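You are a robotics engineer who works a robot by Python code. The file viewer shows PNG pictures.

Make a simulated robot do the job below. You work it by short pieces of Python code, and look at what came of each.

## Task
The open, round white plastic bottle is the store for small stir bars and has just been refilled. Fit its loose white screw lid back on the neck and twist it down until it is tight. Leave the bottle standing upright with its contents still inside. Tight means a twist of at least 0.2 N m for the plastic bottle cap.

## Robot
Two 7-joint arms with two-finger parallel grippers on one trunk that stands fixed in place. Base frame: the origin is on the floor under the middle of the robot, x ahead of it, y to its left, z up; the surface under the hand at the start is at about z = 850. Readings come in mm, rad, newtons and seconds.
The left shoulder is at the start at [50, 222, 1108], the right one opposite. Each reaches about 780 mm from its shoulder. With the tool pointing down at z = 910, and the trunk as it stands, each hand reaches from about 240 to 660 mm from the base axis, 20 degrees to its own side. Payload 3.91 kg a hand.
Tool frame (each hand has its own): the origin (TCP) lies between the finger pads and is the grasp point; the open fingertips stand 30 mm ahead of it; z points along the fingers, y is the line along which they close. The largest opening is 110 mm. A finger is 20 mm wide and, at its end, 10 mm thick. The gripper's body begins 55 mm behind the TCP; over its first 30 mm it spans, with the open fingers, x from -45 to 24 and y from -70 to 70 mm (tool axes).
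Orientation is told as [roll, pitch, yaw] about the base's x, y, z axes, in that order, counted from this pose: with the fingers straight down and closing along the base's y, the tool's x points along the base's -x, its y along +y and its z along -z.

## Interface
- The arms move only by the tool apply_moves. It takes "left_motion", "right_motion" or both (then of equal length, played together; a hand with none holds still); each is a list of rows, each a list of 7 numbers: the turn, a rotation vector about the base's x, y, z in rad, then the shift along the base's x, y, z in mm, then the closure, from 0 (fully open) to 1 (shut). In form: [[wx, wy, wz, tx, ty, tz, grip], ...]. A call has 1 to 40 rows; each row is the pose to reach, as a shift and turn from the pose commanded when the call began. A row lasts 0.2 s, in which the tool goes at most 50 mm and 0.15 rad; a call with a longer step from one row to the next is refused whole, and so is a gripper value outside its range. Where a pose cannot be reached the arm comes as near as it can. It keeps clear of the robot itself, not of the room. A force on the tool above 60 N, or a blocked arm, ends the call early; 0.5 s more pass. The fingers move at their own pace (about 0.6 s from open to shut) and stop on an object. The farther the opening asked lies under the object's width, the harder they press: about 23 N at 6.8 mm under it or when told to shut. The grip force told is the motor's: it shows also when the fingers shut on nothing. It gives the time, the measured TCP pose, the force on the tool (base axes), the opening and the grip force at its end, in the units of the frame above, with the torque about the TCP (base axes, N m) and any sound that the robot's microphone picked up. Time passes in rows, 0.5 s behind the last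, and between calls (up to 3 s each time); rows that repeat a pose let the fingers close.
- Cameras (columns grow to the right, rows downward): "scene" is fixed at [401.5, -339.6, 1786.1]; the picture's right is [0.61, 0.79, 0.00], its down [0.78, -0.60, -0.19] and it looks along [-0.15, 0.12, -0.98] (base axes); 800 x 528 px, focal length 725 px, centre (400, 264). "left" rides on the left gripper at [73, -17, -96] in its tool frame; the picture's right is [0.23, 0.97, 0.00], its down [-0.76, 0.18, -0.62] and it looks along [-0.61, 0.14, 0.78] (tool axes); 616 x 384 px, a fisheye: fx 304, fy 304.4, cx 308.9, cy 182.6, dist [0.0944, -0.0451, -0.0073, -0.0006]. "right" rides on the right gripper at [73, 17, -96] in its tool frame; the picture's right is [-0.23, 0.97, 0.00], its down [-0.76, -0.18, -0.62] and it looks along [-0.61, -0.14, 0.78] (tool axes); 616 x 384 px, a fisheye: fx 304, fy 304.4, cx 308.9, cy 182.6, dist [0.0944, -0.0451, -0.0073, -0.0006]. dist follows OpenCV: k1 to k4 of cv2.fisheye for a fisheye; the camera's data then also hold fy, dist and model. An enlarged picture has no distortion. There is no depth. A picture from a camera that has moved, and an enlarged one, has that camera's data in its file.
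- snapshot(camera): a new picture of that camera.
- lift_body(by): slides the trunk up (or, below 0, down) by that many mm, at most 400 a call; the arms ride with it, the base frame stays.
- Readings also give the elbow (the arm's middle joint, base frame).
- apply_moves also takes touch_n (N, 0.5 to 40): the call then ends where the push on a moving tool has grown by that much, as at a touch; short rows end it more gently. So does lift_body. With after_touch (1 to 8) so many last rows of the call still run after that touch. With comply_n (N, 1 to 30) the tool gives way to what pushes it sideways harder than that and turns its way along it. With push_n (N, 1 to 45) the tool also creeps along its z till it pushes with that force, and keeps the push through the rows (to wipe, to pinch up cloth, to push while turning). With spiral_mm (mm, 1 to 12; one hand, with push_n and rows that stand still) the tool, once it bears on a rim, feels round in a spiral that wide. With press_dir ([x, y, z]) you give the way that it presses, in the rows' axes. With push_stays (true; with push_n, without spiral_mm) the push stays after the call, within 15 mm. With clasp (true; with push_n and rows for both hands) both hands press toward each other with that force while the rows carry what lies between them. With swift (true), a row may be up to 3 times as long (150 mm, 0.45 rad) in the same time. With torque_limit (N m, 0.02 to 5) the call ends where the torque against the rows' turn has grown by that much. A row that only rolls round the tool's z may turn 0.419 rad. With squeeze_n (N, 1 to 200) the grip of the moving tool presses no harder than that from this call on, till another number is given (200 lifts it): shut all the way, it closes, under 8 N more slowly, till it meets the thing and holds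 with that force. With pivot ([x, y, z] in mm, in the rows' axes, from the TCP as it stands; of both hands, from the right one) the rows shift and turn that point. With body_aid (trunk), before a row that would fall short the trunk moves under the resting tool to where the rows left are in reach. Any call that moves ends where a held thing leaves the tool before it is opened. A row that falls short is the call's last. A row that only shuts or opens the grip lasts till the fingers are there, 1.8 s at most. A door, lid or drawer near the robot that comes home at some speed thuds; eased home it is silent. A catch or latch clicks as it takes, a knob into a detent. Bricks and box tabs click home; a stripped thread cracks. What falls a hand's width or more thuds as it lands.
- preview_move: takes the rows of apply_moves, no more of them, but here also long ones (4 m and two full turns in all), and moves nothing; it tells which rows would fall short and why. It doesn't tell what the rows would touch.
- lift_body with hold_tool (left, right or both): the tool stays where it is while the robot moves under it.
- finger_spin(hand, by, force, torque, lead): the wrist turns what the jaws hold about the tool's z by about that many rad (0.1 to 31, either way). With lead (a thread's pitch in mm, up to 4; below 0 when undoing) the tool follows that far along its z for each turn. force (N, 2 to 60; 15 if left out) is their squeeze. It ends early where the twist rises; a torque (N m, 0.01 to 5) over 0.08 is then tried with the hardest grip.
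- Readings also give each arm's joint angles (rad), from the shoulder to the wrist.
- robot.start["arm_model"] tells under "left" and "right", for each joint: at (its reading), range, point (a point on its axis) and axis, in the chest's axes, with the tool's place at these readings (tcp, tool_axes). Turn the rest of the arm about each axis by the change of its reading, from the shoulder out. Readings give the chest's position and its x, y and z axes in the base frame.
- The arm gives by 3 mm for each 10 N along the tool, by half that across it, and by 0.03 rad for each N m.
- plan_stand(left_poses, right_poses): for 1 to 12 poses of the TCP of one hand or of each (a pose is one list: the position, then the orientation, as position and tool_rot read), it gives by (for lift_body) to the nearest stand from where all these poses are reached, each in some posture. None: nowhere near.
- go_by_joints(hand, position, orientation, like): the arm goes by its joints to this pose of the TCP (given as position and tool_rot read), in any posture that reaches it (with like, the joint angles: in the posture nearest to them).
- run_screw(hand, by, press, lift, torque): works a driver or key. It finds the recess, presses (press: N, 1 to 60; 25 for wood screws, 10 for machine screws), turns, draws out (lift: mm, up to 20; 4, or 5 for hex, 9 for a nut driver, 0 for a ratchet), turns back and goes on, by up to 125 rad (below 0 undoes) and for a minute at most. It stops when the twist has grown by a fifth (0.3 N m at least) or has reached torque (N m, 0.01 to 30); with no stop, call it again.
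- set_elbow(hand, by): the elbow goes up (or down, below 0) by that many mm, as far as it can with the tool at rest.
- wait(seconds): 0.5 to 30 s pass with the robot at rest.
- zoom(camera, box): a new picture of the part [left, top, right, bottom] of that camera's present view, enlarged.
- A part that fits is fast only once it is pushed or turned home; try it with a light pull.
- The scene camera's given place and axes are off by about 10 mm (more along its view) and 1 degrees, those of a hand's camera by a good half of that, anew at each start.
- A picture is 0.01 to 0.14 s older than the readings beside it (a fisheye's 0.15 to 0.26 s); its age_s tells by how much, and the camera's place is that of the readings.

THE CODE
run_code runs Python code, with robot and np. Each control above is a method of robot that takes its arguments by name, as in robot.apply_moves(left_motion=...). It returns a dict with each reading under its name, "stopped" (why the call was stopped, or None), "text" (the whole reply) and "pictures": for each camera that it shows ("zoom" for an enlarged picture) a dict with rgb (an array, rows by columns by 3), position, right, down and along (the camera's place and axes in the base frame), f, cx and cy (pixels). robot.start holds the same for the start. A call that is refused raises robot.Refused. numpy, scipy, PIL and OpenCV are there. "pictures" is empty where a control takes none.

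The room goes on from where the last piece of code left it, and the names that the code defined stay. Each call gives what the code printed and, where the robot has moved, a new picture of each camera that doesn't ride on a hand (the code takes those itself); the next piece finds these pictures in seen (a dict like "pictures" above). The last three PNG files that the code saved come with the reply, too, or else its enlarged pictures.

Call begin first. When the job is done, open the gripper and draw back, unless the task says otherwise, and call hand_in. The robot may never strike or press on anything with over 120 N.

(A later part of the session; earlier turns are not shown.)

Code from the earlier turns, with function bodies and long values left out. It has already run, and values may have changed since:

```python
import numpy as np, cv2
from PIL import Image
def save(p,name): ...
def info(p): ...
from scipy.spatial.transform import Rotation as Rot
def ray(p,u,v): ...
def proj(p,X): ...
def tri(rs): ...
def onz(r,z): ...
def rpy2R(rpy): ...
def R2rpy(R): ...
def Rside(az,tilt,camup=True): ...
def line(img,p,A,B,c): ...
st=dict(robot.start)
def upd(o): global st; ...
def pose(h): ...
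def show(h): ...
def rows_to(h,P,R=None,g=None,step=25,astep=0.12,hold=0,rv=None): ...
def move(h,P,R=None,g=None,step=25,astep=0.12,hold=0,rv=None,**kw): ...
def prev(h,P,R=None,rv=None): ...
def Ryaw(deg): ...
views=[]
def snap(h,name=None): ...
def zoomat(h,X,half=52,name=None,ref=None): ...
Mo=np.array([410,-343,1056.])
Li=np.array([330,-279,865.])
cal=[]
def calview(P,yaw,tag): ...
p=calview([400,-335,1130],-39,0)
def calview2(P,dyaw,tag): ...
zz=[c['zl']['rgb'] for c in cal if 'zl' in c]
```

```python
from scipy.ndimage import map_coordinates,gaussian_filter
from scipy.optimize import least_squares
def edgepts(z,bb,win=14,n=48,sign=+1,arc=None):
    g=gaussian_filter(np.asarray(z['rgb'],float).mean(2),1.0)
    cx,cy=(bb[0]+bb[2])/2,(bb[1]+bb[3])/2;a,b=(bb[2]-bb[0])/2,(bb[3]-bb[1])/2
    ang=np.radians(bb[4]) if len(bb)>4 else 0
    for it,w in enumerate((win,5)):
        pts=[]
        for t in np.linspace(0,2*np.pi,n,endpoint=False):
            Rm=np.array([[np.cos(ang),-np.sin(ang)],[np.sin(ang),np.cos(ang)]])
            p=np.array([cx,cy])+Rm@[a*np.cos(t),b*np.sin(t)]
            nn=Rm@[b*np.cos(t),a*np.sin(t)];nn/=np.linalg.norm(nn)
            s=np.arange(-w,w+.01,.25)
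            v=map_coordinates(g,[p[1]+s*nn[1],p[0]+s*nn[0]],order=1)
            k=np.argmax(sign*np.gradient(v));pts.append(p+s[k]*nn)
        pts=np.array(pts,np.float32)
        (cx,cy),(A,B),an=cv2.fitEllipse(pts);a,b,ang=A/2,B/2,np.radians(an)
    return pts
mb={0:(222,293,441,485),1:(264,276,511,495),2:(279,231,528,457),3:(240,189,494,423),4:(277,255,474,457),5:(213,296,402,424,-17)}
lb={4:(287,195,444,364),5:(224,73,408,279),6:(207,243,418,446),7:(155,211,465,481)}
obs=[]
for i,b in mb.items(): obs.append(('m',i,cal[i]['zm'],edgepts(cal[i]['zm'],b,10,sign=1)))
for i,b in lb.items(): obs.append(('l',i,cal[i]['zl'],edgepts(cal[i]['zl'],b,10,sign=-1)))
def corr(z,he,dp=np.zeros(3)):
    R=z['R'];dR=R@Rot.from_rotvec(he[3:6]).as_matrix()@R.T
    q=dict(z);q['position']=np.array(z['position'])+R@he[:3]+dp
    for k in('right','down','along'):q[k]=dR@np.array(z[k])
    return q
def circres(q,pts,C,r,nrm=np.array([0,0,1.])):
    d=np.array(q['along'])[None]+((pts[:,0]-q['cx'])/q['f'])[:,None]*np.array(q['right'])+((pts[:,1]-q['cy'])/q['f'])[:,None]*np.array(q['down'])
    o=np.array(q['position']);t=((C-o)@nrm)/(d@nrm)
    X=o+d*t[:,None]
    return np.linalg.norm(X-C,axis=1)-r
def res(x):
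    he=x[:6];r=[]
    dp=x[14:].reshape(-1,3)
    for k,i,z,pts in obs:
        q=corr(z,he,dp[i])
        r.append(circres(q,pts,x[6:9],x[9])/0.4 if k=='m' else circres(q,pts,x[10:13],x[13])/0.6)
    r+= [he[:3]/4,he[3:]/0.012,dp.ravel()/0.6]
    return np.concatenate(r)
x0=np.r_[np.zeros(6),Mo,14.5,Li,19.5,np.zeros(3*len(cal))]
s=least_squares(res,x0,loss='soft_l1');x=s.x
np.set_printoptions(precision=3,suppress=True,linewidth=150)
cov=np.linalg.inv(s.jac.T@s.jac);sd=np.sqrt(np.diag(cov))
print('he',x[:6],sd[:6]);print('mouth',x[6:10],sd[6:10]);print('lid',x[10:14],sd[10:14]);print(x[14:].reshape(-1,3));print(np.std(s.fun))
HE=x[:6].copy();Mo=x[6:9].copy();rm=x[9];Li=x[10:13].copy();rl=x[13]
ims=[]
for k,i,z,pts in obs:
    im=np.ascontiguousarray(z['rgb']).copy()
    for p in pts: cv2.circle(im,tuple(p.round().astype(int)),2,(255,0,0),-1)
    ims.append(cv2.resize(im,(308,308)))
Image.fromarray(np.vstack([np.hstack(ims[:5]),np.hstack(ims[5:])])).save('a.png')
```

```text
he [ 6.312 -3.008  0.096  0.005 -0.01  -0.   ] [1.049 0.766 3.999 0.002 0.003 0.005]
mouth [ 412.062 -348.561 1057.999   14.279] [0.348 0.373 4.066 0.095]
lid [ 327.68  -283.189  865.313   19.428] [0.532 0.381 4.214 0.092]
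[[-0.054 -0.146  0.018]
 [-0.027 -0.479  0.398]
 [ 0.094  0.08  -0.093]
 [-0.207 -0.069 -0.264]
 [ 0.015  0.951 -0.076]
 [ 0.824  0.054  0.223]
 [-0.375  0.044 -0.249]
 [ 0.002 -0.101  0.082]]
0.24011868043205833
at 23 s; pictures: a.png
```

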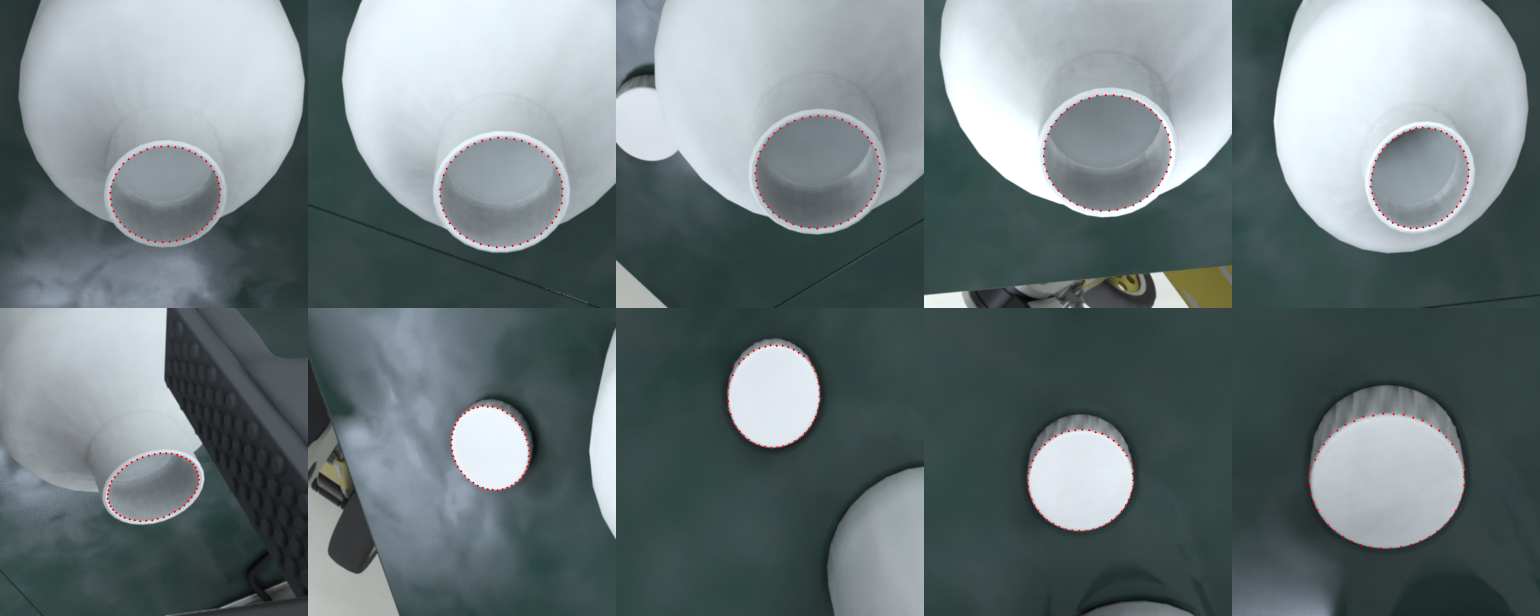

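```python
def zforedge(q,u,v,C,r,zs):
    o,d=ray(q,u,v)
    e=[abs(np.linalg.norm(onz((o,d),z)[:2]-C[:2])-r) for z in zs]
    return zs[int(np.argmin(e))],min(e)
print('lid bottom',zforedge(corr(cal[7]['zl'],HE),309,154,Li,19.5,np.arange(840,865,.1)))
print('lid bottom',zforedge(corr(cal[6]['zl'],HE),315,212,Li,19.5,np.arange(840,865,.1)))
print('neck base',zforedge(corr(cal[5]['zm'],HE),285,205,Mo,15.9,np.arange(1020,1058,.1)))
print('neck base',zforedge(corr(cal[3]['zm'],HE),365,105,Mo,15.9,np.arange(1020,1058,.1)))
# body radius from silhouette
for i,(u,v) in ((0,(38,190)),(0,(609,165)),(4,(84,243)),(4,(592,215))):
    o,d=ray(corr(cal[i]['zm'],HE),u,v);n=np.cross(d,[0,0,1]);n/=np.linalg.norm(n);print('body r',abs((Mo-o)@n), 'z at tangent',(o+d*((Mo-o)[:2]@d[:2])/(d[:2]@d[:2]))[2])
az=np.degrees(np.arctan2(*(Mo-Li)[[1,0]]));print(az)
move('right',[318,-275.7,930],Ryaw(az),g=0.42,step=15,hold=2)
move('right',[Li[0],Li[1],910],Ryaw(az),step=8,hold=2);show('right')
p=snap('right','a.png');z=zoomat('right',Li,80,'b.png')
```

```text
lid bottom (np.float64(849.3000000000021), np.float64(0.006592939475311255))
lid bottom (np.float64(850.1000000000023), np.float64(0.0010636579121516831))
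neck base (np.float64(1036.3000000000038), np.float64(0.03505123648061037))
neck base (np.float64(1037.0000000000039), np.float64(0.002231706110446652))
body r 42.86746708912884 z at tangent 1031.4298280369474
body r 42.95915994253885 z at tangent 1033.7376570506071
body r 43.97712122914469 z at tangent 1038.6863677754782
body r 31.95078060482334 z at tangent 1093.216088969141
-37.76561547450871
right pos [327.8, -284.5, 909.6] rot [-0.002, 0.002, -0.66] F [0.2, -0.9, -0.3] M [0.01, -0.03, -0.01] w 63.3 gf 0.0 stop None
   q [-0.457, 2.005, 0.656, 2.206, -1.164, 1.468, -1.634] elbow [123.6, -487.1, 1123.7]
at 26 s; pictures: scene, a.png, b.png
```

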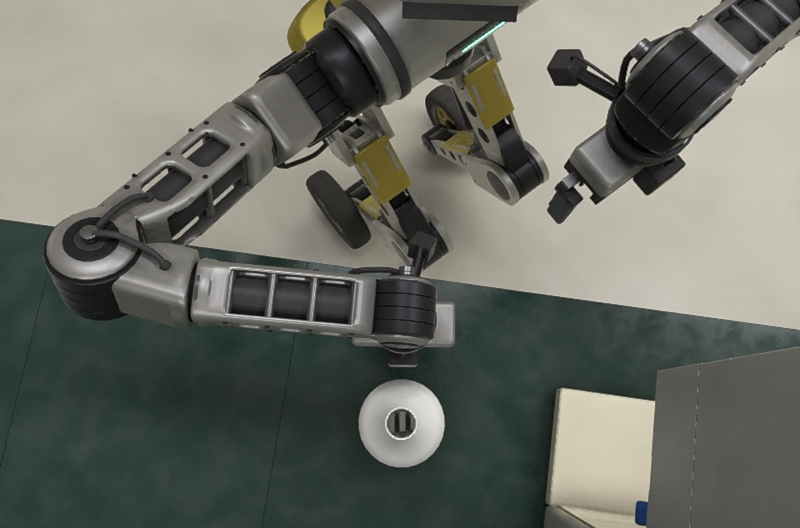

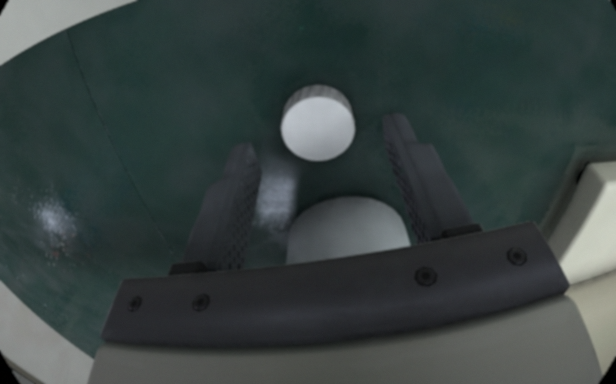

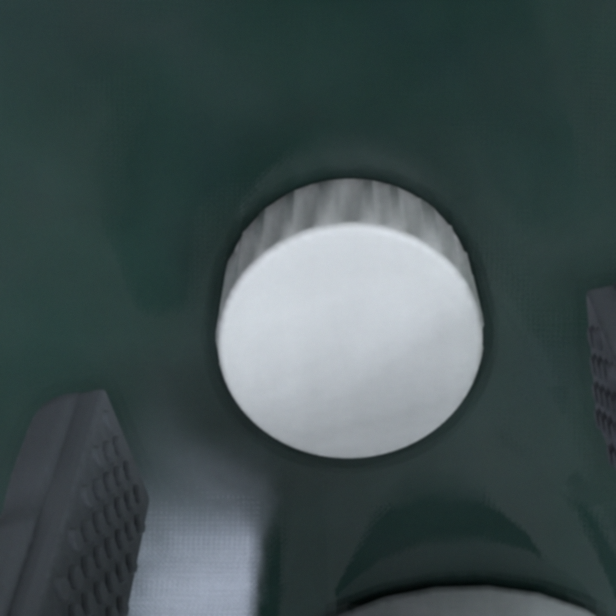

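```python
def ellbb(q,C,r,nrm=None):
    t=np.linspace(0,2*np.pi,60,endpoint=False)
    pts=proj(q,C+r*np.stack([np.cos(t),np.sin(t),0*t],1)).astype(np.float32)
    (cx,cy),(A,B),an=cv2.fitEllipse(pts)
    return (cx-A/2,cy-B/2,cx+A/2,cy+B/2,an)
def fitcirc(z,C,r,sign,win=18,freez=False,mask=None,name=None):
    q=corr(z,HE);pts=edgepts(z,ellbb(q,C,r),win,sign=sign)
    if mask is not None: pts=pts[mask(pts)]
    if freez: s=least_squares(lambda x:circres(q,pts,x,r)/.2,C,loss='soft_l1');out=s.x
    else: s=least_squares(lambda x:circres(q,pts,np.r_[x,C[2]],r)/.2,C[:2],loss='soft_l1');out=np.r_[s.x,C[2]]
    if name:
        im=np.ascontiguousarray(z['rgb']).copy()
        for p in pts: cv2.circle(im,tuple(p.round().astype(int)),2,(255,0,0),-1)
        Image.fromarray(im).save(name)
    return out,float(np.std(s.fun)*.2)
print(fitcirc(z,Li,rl,-1),fitcirc(z,Li,rl,-1,freez=True))
move('right',[Li[0],Li[1],890],Ryaw(az),step=8,hold=1);show('right')
p0,_=pose('right')
move('right',[p0[0],p0[1],873],step=1.5,touch_n=3);show('right')
```

```text
(array([ 329.015, -282.807,  865.313]), 0.19114007440338115) (array([ 328.685, -282.437,  866.181]), 0.1895465279340786)
right pos [328.2, -282.6, 890.6] rot [-0.002, 0.004, -0.66] F [0.1, -0.3, -0.3] M [0.0, -0.02, 0.0] w 63.3 gf 0.1 stop None
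   q [-0.496, 2.002, 0.628, 2.231, -1.211, 1.415, -1.618] elbow [124.8, -488.4, 1117.3]
STOP stopped in row 10 (right hand): the force on the tool changed by as much as was asked; the commanded pose now lies on the row's line, as far along as the tool got
right pos [326.0, -281.5, 879.2] rot [-0.001, 0.004, -0.66] F [-0.3, -0.4, 0.3] M [0.04, -0.01, 0.02] w 63.3 gf 0.1 stop stopped in row 10 (right hand): the force on the tool changed by as much as was asked; the commanded pose now lies on the row's line, as far along as the tool got
   q [-0.513, 2.0, 0.613, 2.243, -1.239, 1.388, -1.607] elbow [127.6, -490.1, 1118.1]
at 29 s; pictures: scene
```

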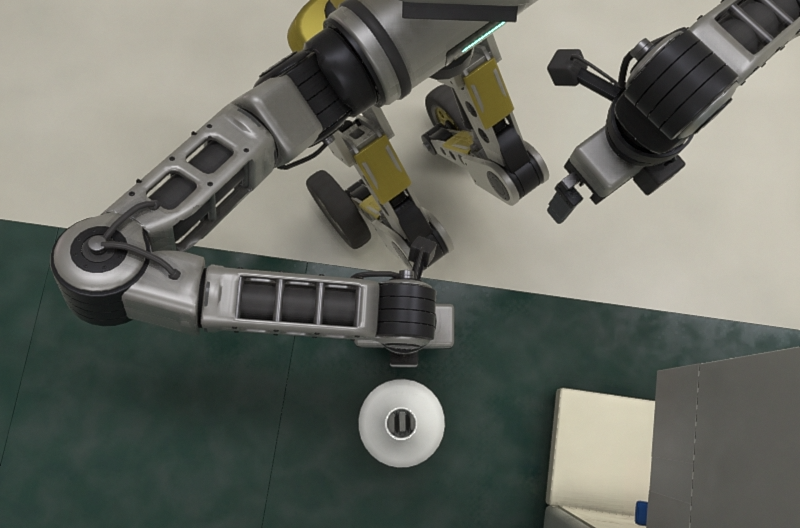

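```python
def rel(h,d,rv=(0,0,0),g=None,step=10,astep=0.12,hold=1,**kw):
    p0,_=pose(h)
    return move(h,p0+np.array(d,float),None,g,step,astep,hold,rv=list(rv),**kw)
rel('right',[0,0,2.5],hold=2);show('right')
p=snap('right','a.png');z=zoomat('right',Li,70)
c,e=fitcirc(z,Li,rl,-1,name='b.png');c2,e2=fitcirc(z,Li,rl,-1,freez=True)
T,R=pose('right');print(c,e,R.T@(c-T));print(c2,e2,R.T@(c2-T))
```

```text
right pos [326.5, -281.8, 882.8] rot [-0.002, 0.002, -0.66] F [-0.1, -0.3, -0.3] M [0.04, -0.03, 0.05] w 63.3 gf 0.1 stop None
   q [-0.51, 2.002, 0.616, 2.241, -1.234, 1.393, -1.609] elbow [130.2, -489.5, 1119.5]
[ 326.54  -282.655  865.313] 0.18286240957441124 [-0.591 -0.616 17.487]
[ 327.147 -283.279  864.08 ] 0.1770187564320573 [-1.456 -0.734 18.719]
at 30 s; pictures: scene, a.png, b.png
```

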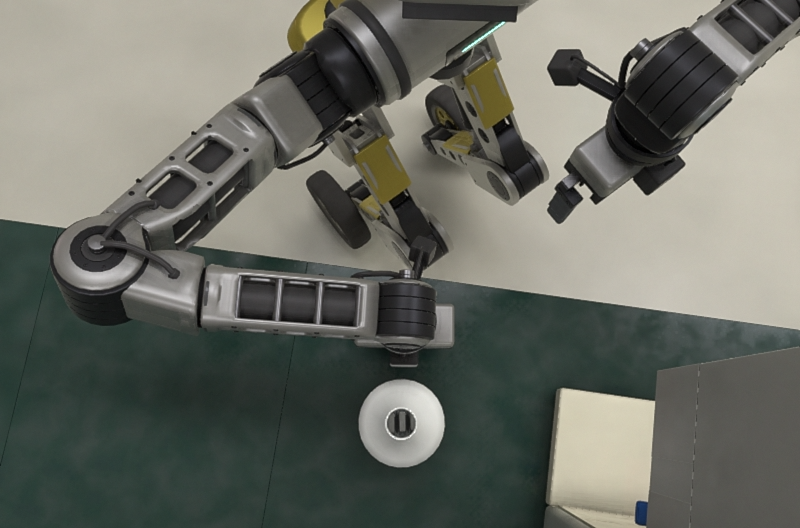

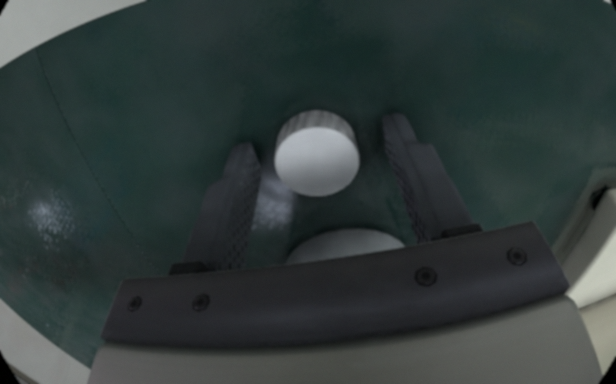

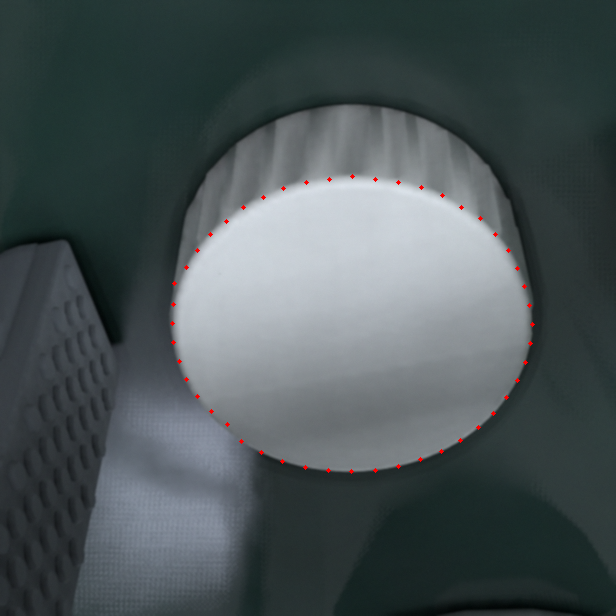

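```python
T,R=pose('right')
rel('right',R@np.array([-0.9,-0.6,1.0]),hold=2)
p=snap('right');z=zoomat('right',Li,70)
c,e=fitcirc(z,Li,rl,-1);c2,e2=fitcirc(z,Li,rl,-1,freez=True)
T,R=pose('right');print(c,e,R.T@(c-T));print(c2,e2,R.T@(c2-T))
rel('right',[0,0,0],g=1.0,hold=7,squeeze_n=15);show('right')
p=snap('right','a.png');z=zoomat('right',Li,70,'b.png')
```

```text
[ 327.525 -282.264  865.313] 0.1469647008189093 [-0.334  0.54  16.085]
[ 327.704 -282.459  864.937] 0.14626169466103348 [-0.597  0.496 16.46 ]
right pos [327.3, -282.7, 881.3] rot [-0.003, -0.005, -0.652] F [-0.8, 0.1, -0.1] M [0.02, 0.05, -0.02] w 38.6 gf 12.6 stop None
   q [-0.51, 2.002, 0.614, 2.246, -1.243, 1.389, -1.613] elbow [128.1, -489.3, 1114.9]
at 33 s; pictures: scene, a.png, b.png
```

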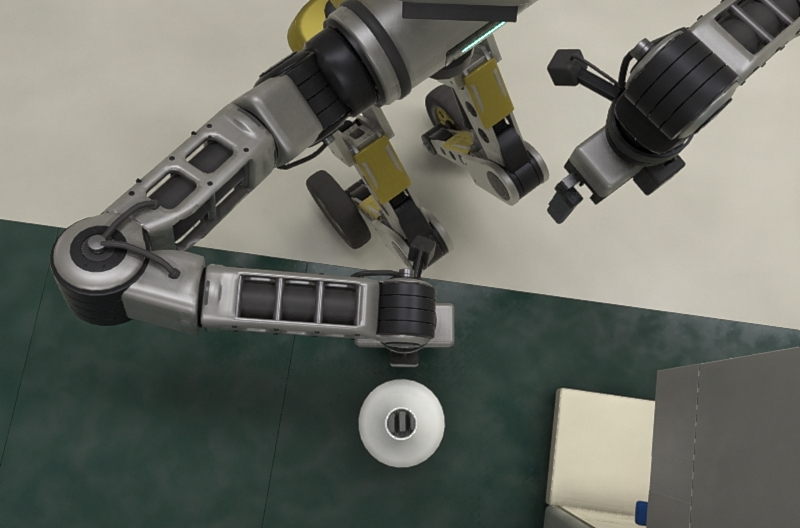

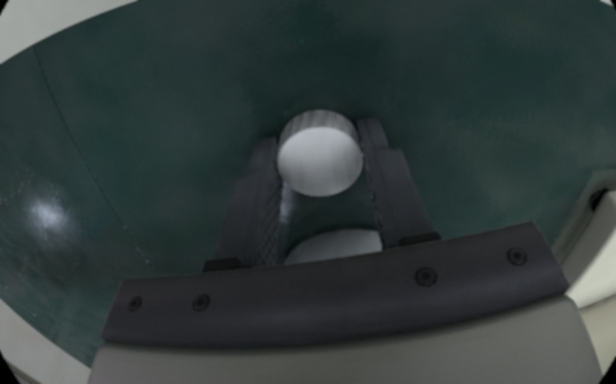

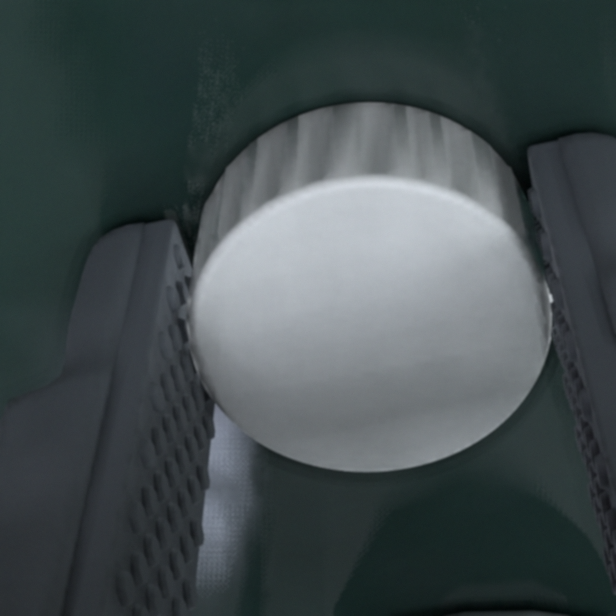

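```python
zg=z
c,e=fitcirc(z,Li,rl,-1);c2,e2=fitcirc(z,Li,rl,-1,freez=True)
T,R=pose('right');print(c,e,R.T@(c-T));print(c2,e2,R.T@(c2-T))
lidT=R.T@(c2-T)
rel('right',[-4,3,25],step=6,hold=0)
move('right',[312,-280,1135],Ryaw(az),step=25,hold=2);show('right')
T,R=pose('right')
p=snap('right','a.png');z=zoomat('right',T+R@lidT,70)
c2,e2=fitcirc(z,T+R@lidT,rl,-1,freez=True,name='b.png');print(R.T@(c2-T),e2)
```

```text
[ 328.228 -281.336  865.313] 0.1942466661757599 [ 0.17   1.696 15.981]
[ 328.425 -281.529  864.93 ] 0.19696781989158596 [-0.102  1.663 16.366]
right pos [314.5, -278.9, 1133.6] rot [0.003, 0.003, -0.661] F [-0.5, 0.8, -0.5] M [0.02, -0.01, -0.01] w 38.6 gf 13.4 stop None
   q [-0.171, 2.293, 0.84, 1.705, -0.719, 1.922, -1.799] elbow [102.0, -435.8, 1211.1]
[ 1.069  0.629 15.005] 0.5416499409111223
at 37 s; pictures: scene, a.png, b.png
```

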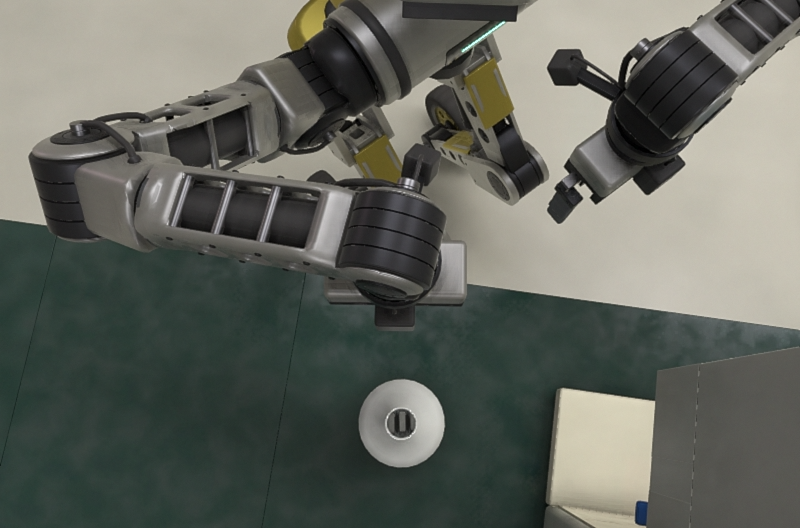

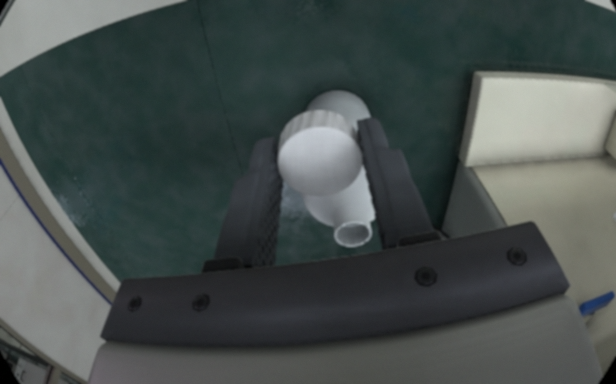

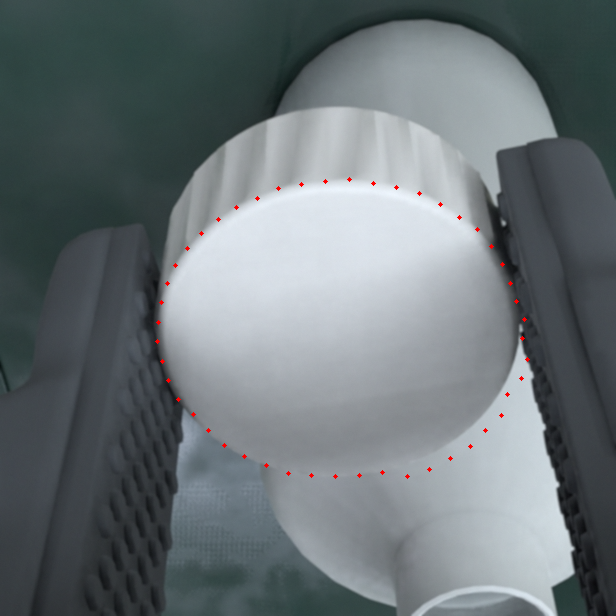

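```python
for v in views[-8:]: print(v['R'].T@(np.array(v['position'])-v['tcp']), v['R'].T@np.array(v['along']))
move('right',[340,-440,1150],Ryaw(az),step=25,hold=1);show('right');show('left')
for a in (-55,-60,-65,-70):
  for tilt in (0,6):
    RL=Rside(np.radians(a),np.radians(tilt))
    G=np.array([Mo[0],Mo[1],950.])
    print(a,tilt,robot.plan_stand(left_poses=[[*G,*R2rpy(RL)],[*(G-120*RL[:,2]),*R2rpy(RL)]])['text'])
RL=Rside(np.radians(-62),np.radians(4));print(R2rpy(RL))
print(Rot.from_matrix(RL@pose('left')[1].T).as_rotvec())
prev('left',G-130*RL[:,2]+[0,0,60],RL)
```

```text
[ 73.429  17.888 -96.138] [-0.605 -0.143  0.783]
[ 72.154  18.459 -97.808] [-0.606 -0.142  0.783]
[ 72.816  18.957 -96.711] [-0.606 -0.143  0.783]
[ 72.963  19.027 -97.793] [-0.607 -0.143  0.782]
[ 72.835  17.734 -94.79 ] [-0.608 -0.143  0.781]
[ 73.591  18.943 -96.144] [-0.607 -0.143  0.782]
[ 73.344  18.466 -95.924] [-0.606 -0.142  0.783]
[ 74.559  17.273 -96.625] [-0.607 -0.144  0.781]
right pos [340.3, -440.4, 1150.9] rot [0.003, 0.003, -0.661] F [-0.1, -0.3, 0.1] M [0.01, 0.01, -0.02] w 38.6 gf 12.6 stop None
   q [-0.059, 2.314, 0.386, 1.283, -0.873, 1.988, -2.44] elbow [78.8, -433.9, 1212.4]
left pos [339.8, -37.1, 1105.7] rot [-0.003, -0.001, 0.002] F [-0.1, 0.4, 0.6] M [-0.02, 0.03, -0.01] w 110.2 gf 0.1 stop None
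   q [2.135, 0.056, -1.262, 1.335, -1.056, 1.983, -1.66] elbow [298.6, 219.9, 1170.3]
-55 0 by: 0.0
-55 6 by: 0.0
-60 0 by: 0.0
-60 6 by: 0.0
-65 0 by: 0.0
-65 6 by: 0.0
-70 0 by: 0.0
-70 6 by: 0.0
[0.    1.501 2.059]
[-1.494  0.899  1.599]
every row is in reach
at 39 s; pictures: scene
```

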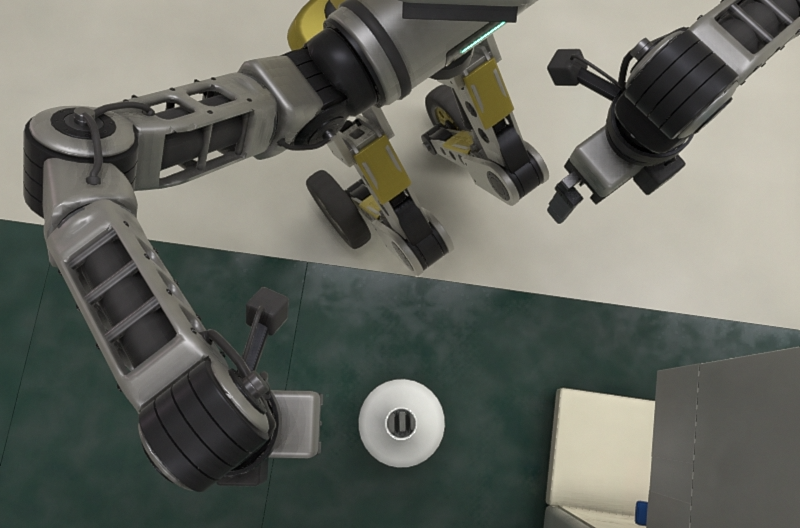

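```python
move('left',G-150*RL[:,2]+[0,0,70],RL,step=20,astep=0.1,hold=2);show('left')
p=snap('left','a.png')
```

```text
left pos [341.6, -217.6, 1029.8] rot [-0.025, 1.497, 2.033] F [0.1, 0.4, -0.1] M [-0.02, 0.01, 0.01] w 110.2 gf 0.0 stop None
   q [2.405, -0.087, -2.026, 2.035, -0.03, -0.806, -0.597] elbow [254.8, 178.6, 1219.9]
at 45 s; pictures: scene, a.png
```

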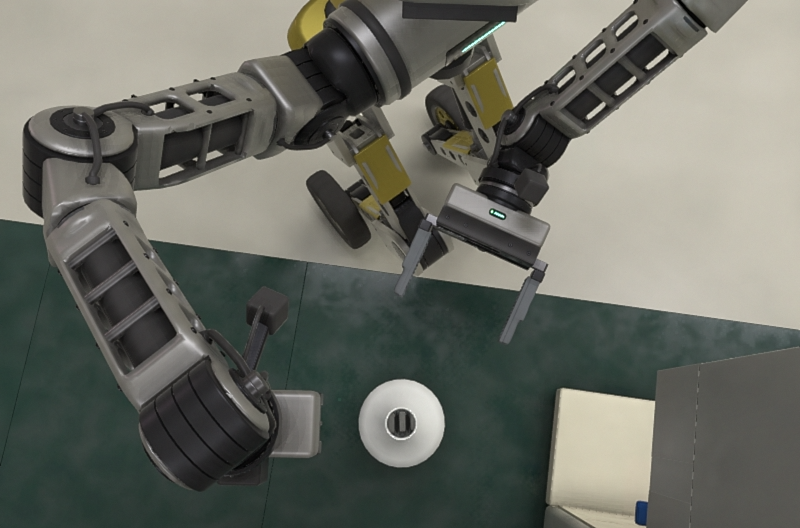

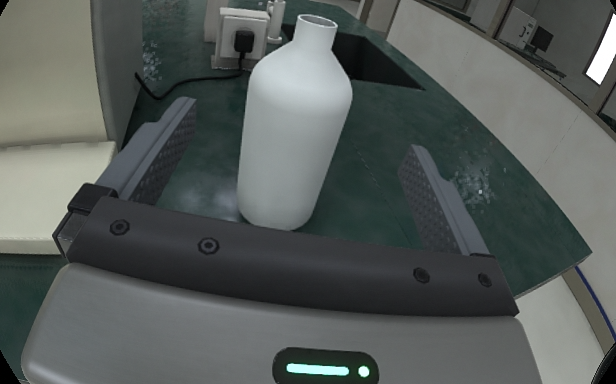

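```python
def overlay(p,circs,name,scale=2):
    im=cv2.resize(np.ascontiguousarray(p['rgb']),None,fx=scale,fy=scale,interpolation=cv2.INTER_CUBIC)
    t=np.linspace(0,2*np.pi,90)
    for C,r in circs:
        q=(proj(p,np.array(C)+r*np.stack([np.cos(t),np.sin(t),0*t],1))+.5)*scale-.5
        cv2.polylines(im,[q.round().astype(np.int32)],True,(255,0,0),1,cv2.LINE_AA)
    Image.fromarray(im).save(name)
def bottle(M): return [([M[0],M[1],1058],15.9),([M[0],M[1],1036.5],15.9)]+[([M[0],M[1],z],45.5) for z in (855,900,950,1000)]
def sil(p,M,zs):
    g=gaussian_filter(np.asarray(p['rgb'],float).mean(2),0.7)
    o=np.array(p['position']);f=(M-o)[:2];D=np.linalg.norm(f);f/=D;n=np.array([-f[1],f[0]])
    out=[]
    for z in zs:
        e=[]
        for sg in(1,-1):
            s=np.arange(36,62,.1)*sg
            X=np.c_[M[:2]+s[:,None]*n,np.full(len(s),z)]
            uv=proj(p,X);v=map_coordinates(g,[uv[:,1],uv[:,0]],order=1)
            e.append(np.arctan(s[np.argmin(np.gradient(v))]/D))
        out.append((z,round(D*np.sin((e[0]-e[1])/2),2),round(D*np.tan((e[0]+e[1])/2),2)))
    return out
print(sil(p,Mo,[880,900,920,940,960]))
overlay(p,bottle(Mo),'a.png')
move('left',G-100*RL[:,2],RL,step=15,hold=2);show('left')
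p=snap('left');overlay(p,bottle(Mo),'b.png');print(sil(p,Mo,[920,940,960,980]))
```

```text
[(880, np.float64(43.92), np.float64(3.09)), (900, np.float64(43.78), np.float64(2.75)), (920, np.float64(44.02), np.float64(2.7)), (940, np.float64(44.16), np.float64(2.56)), (960, np.float64(43.83), np.float64(2.61))]
left pos [365.7, -260.1, 958.8] rot [0.061, 1.506, 2.12] F [0.4, -0.1, 0.3] M [0.01, -0.01, 0.0] w 110.2 gf 0.1 stop None
   q [2.08, -0.218, -2.058, 1.827, -0.148, -0.857, -0.724] elbow [300.6, 141.1, 1138.1]
[(920, np.float64(43.36), np.float64(3.55)), (940, np.float64(43.5), np.float64(3.6)), (960, np.float64(43.5), np.float64(3.41)), (980, np.float64(43.5), np.float64(3.13))]
at 47 s; pictures: scene, a.png, b.png
```

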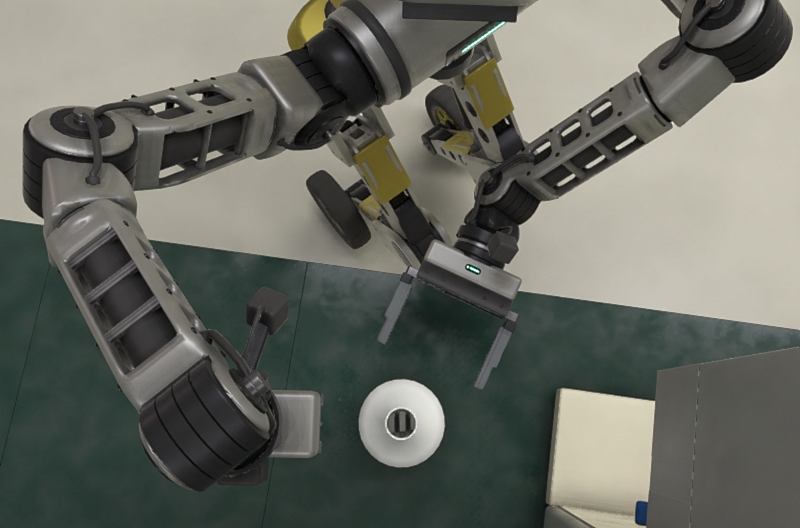

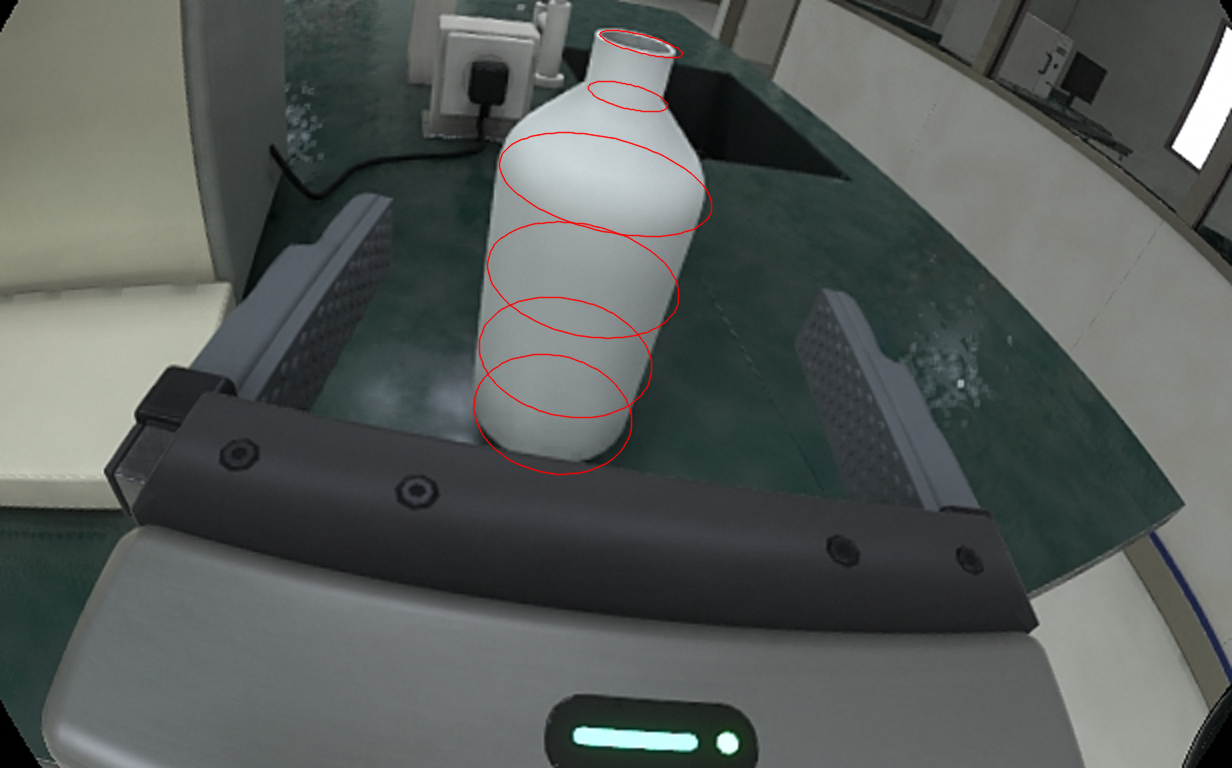

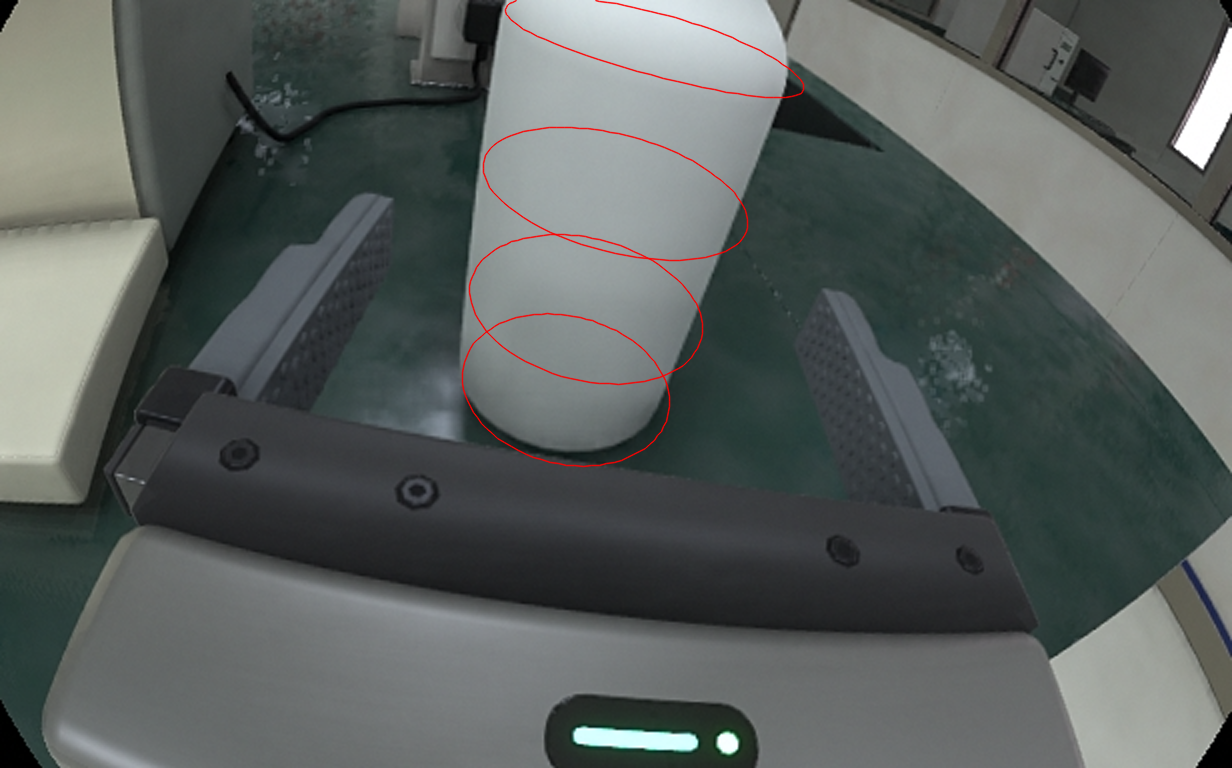

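```python
T,R=pose('left')
for uv in ((196,99),(411.5,144.5)):
    o,d=ray(p,*uv);o=R.T@(o-T);d=R.T@d
    print('tip',o+d*(30-o[2])/d[2], 'cam',o)
G=np.array([Mo[0],Mo[1],945.])
move('left',G-5*RL[:,2],RL,step=5,hold=2,touch_n=3);show('left')
p=snap('left');overlay(p,bottle(Mo),'b.png');print(sil(p,Mo,[940,950,960,980]))
T,R=pose('left');print(R.T@(np.r_[Mo[:2],T[2]]-T))
```

```text
tip [ 10.841 -54.801  30.   ] cam [ 72.726 -17.062 -94.296]
tip [10.345 49.098 30.   ] cam [ 72.726 -17.062 -94.296]
left pos [409.7, -344.1, 942.8] rot [-0.039, 1.502, 2.021] F [0.3, 1.0, 0.0] M [0.03, 0.0, 0.0] w 110.2 gf 0.1 stop None
   q [1.763, -0.377, -1.927, 1.332, -0.141, -0.602, -1.021] elbow [316.4, 97.4, 1053.5]
[(940, np.float64(41.3), np.float64(1.26)), (950, np.float64(41.45), np.float64(1.34)), (960, np.float64(41.27), np.float64(1.22)), (980, np.float64(41.34), np.float64(1.14))]
[0.347 0.011 5.036]
at 52 s; pictures: scene, b.png
```

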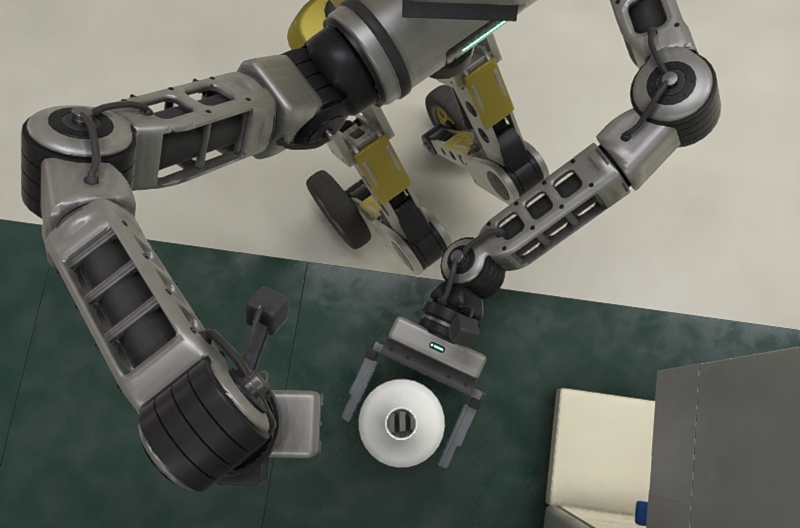

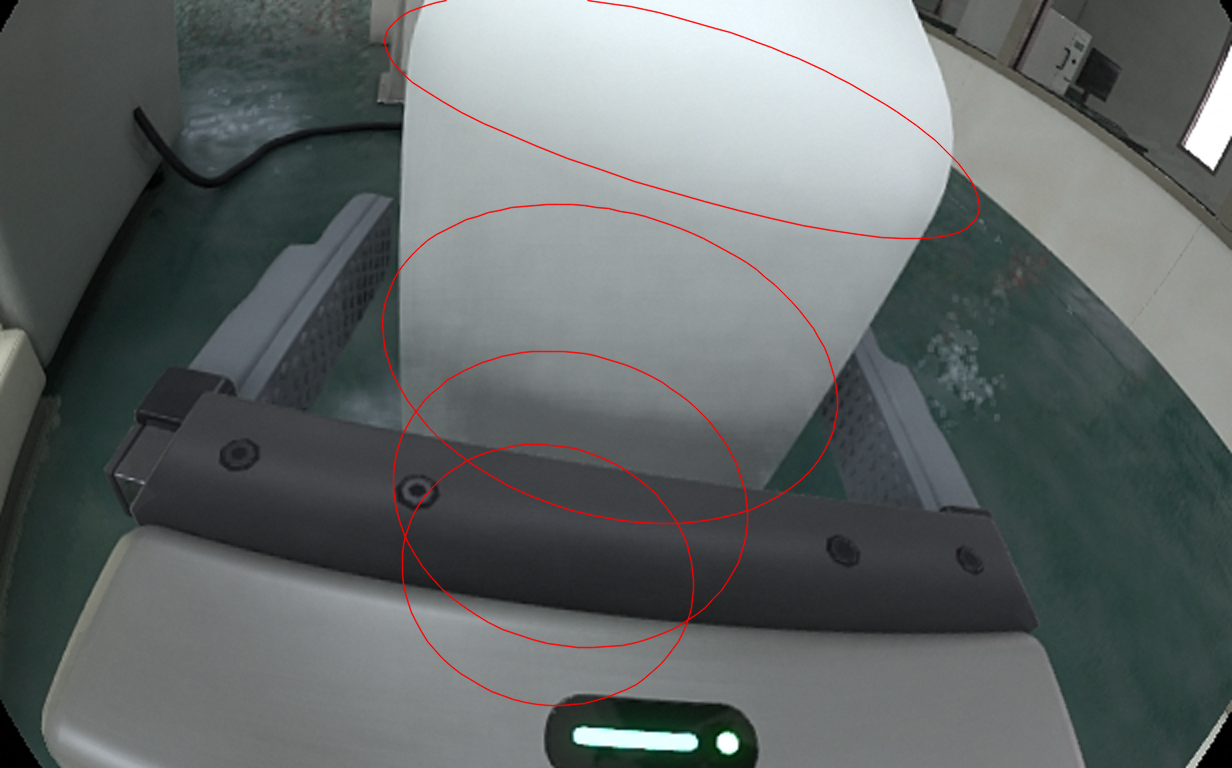

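```python
Z3=robot.zoom(camera='scene',box=[320,330,500,490])['pictures']['zoom'];save(Z3,'a.png');print(info(Z3),Z3['rgb'].shape)
```

```text
{'position': array([ 401.5, -339.6, 1786.1]), 'right': array([0.607, 0.795, 0.   ]), 'down': array([ 0.78 , -0.596, -0.191]), 'along': array([-0.151,  0.116, -0.982]), 'f': 2393.6, 'cx': 367.0, 'cy': -217.8, 'age_s': 0.042} (528, 800, 3)
at 52 s; pictures: a.png
```

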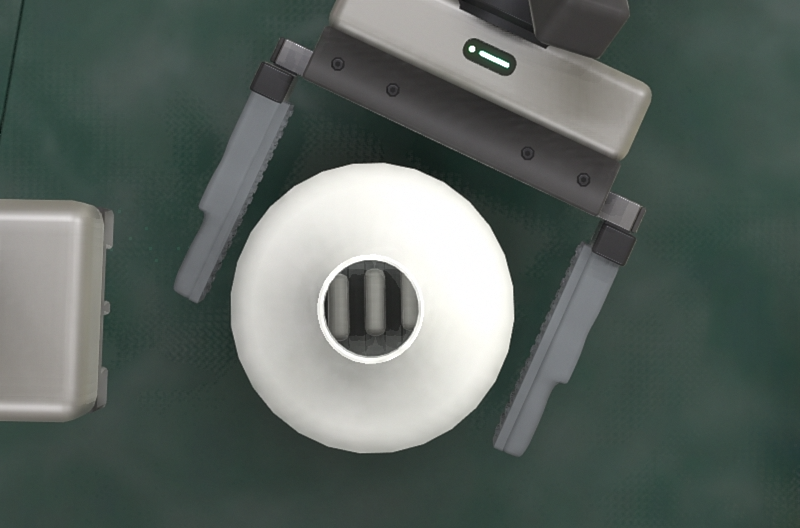

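```python
T,R=pose('left')
rel('left',R@np.array([0,1.8,2]),hold=2);show('left')
rel('left',[0,0,0],g=1.0,hold=10,squeeze_n=6);show('left')
Z4=robot.zoom(camera='scene',box=[320,330,500,490])['pictures']['zoom'];save(Z4,'a.png')
```

```text
left pos [409.2, -348.2, 943.5] rot [-0.039, 1.502, 2.021] F [0.1, 0.4, 0.2] M [-0.02, 0.0, -0.01] w 110.2 gf 0.1 stop None
   q [1.742, -0.382, -1.909, 1.319, -0.134, -0.599, -1.056] elbow [317.1, 94.0, 1047.4]
left pos [409.4, -348.1, 943.5] rot [-0.039, 1.502, 2.021] F [-0.9, 0.4, -1.2] M [0.0, -0.03, -0.03] w 89.1 gf 6.4 stop None
   q [1.742, -0.382, -1.909, 1.319, -0.134, -0.599, -1.056] elbow [317.1, 94.0, 1047.4]
at 56 s; pictures: scene, a.png
```

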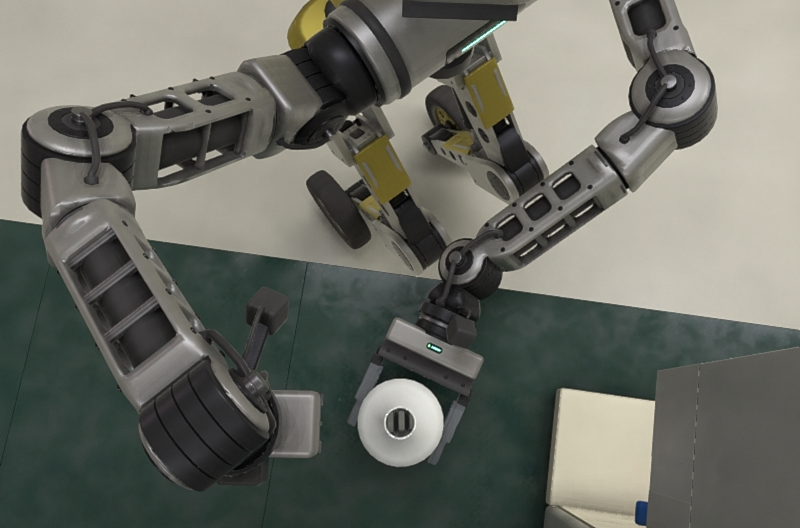

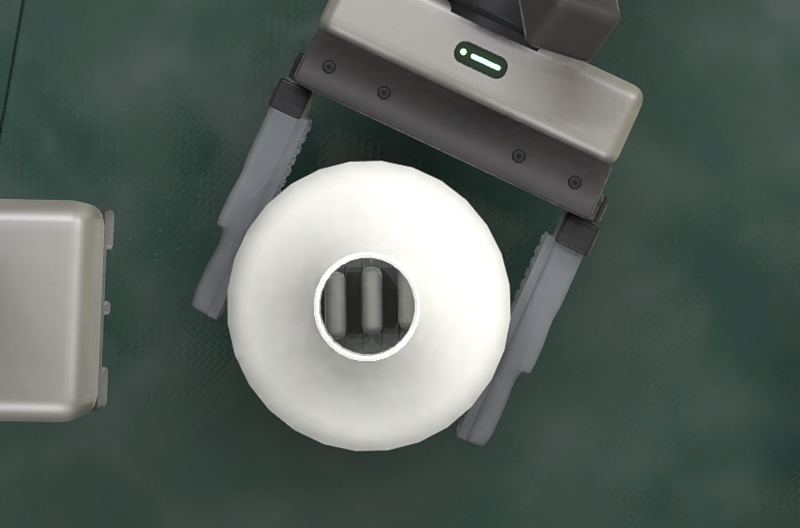

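```python
rel('left',[0,0,0],g=1.0,hold=5,squeeze_n=18);show('left')
Z5=robot.zoom(camera='scene',box=[320,330,500,490])['pictures']['zoom']
def scene_mouth(Z,bb):
    pts=edgepts(Z,bb,6,sign=1);(cx,cy),_,_=cv2.fitEllipse(pts);return onz(ray(Z,cx,cy),1058)
m3=scene_mouth(Z3,(324,260,419,358));m5=scene_mouth(Z5,(320,258,415,356));print(m3,m5,m5-m3)
Mo2=Mo+(m5-m3);print(Mo2)
move('right',[Mo2[0],Mo2[1],1150],Ryaw(-10),step=20,hold=2);show('right')
CAMT=np.array([73.2,18.3,-96.5])
p=snap('right','a.png');z=zoomat('right',Mo2,52)
print(fitcirc(z,Mo2,rm,1,win=12,name='b.png'))
```

```text
left pos [409.4, -348.1, 943.5] rot [-0.039, 1.502, 2.021] F [-0.7, 1.0, 0.9] M [0.0, -0.02, -0.05] w 88.7 gf 17.0 stop None
   q [1.742, -0.382, -1.909, 1.319, -0.134, -0.599, -1.056] elbow [317.1, 94.0, 1047.4]
[ 416.291 -349.536 1058.   ] [ 415.12  -350.034 1058.   ] [-1.171 -0.498  0.   ]
[ 410.892 -349.059 1057.999]
right pos [410.0, -349.0, 1148.9] rot [-0.001, -0.004, -0.174] F [-0.1, -0.5, 0.5] M [0.0, 0.01, -0.03] w 38.6 gf 13.3 stop None
   q [-0.339, 2.477, 0.634, 1.213, -0.787, 1.908, -2.735] elbow [147.5, -395.8, 1232.6]
(array([ 411.734, -348.729, 1057.999]), 0.2915538855350437)
at 59 s; pictures: scene, a.png, b.png
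```

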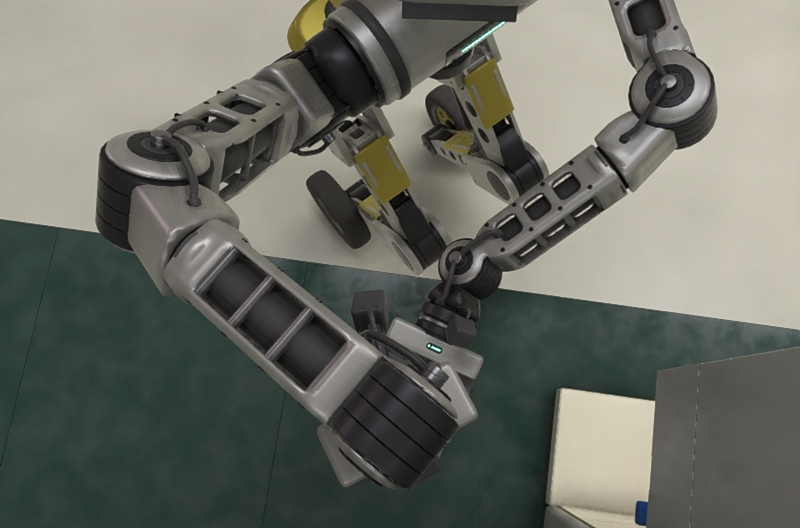

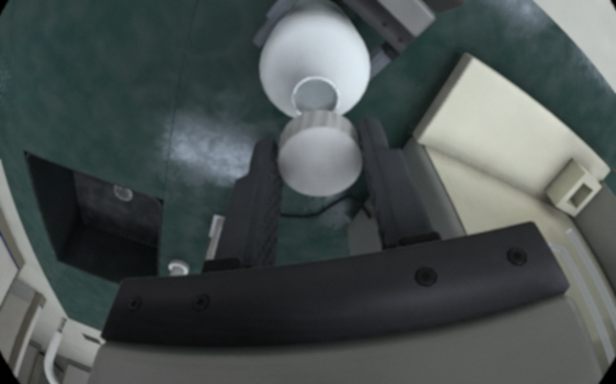

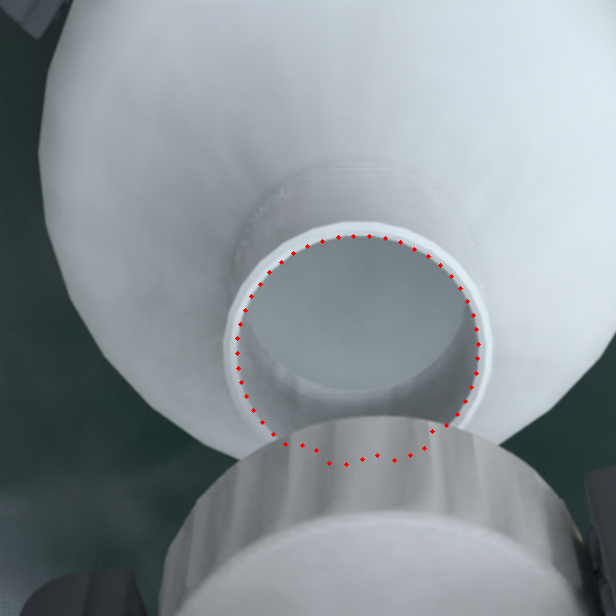

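```python
def toolcam(z):
    q=dict(z);q['position']=z['tcp']+z['R']@CAMT;return q
# lid in tool frame with the mean camera place
zz=toolcam(zg);c,e=fitcirc(zz,Li,rl,-1,freez=True);lidT=zz['R'].T@(c-zz['tcp']);print('lidT',lidT)
Mo2=np.array([411.2,-348.9,1058])
move('right',[Mo2[0],Mo2[1],1116],Ryaw(-10),step=8,hold=3);show('right')
p=snap('right');z=zoomat('right',Mo2+[0,0,12],70)
T,R=pose('right')
def lidcircs(z): 
    T,R=z['tcp'],z['R'];return [(T+R@lidT,19.45),(T+R@(lidT+[0,0,15.7]),19.45)]
overlay(corr(toolcam(z),HE),lidcircs(z)+[(Mo2,rm),(Mo2,15.9),(Mo2-[0,0,21.5],15.9)],'a.png',scale=2)
save(z,'b.png')
```

```text
lidT [-0.263  1.54  15.858]
right pos [410.9, -349.7, 1116.2] rot [-0.001, -0.004, -0.176] F [0.2, 1.1, 0.1] M [0.01, -0.02, 0.01] w 38.6 gf 13.3 stop None
   q [-0.333, 2.421, 0.611, 1.335, -0.81, 1.824, -2.691] elbow [138.2, -412.1, 1222.4]
at 61 s; pictures: scene, a.png, b.png
```

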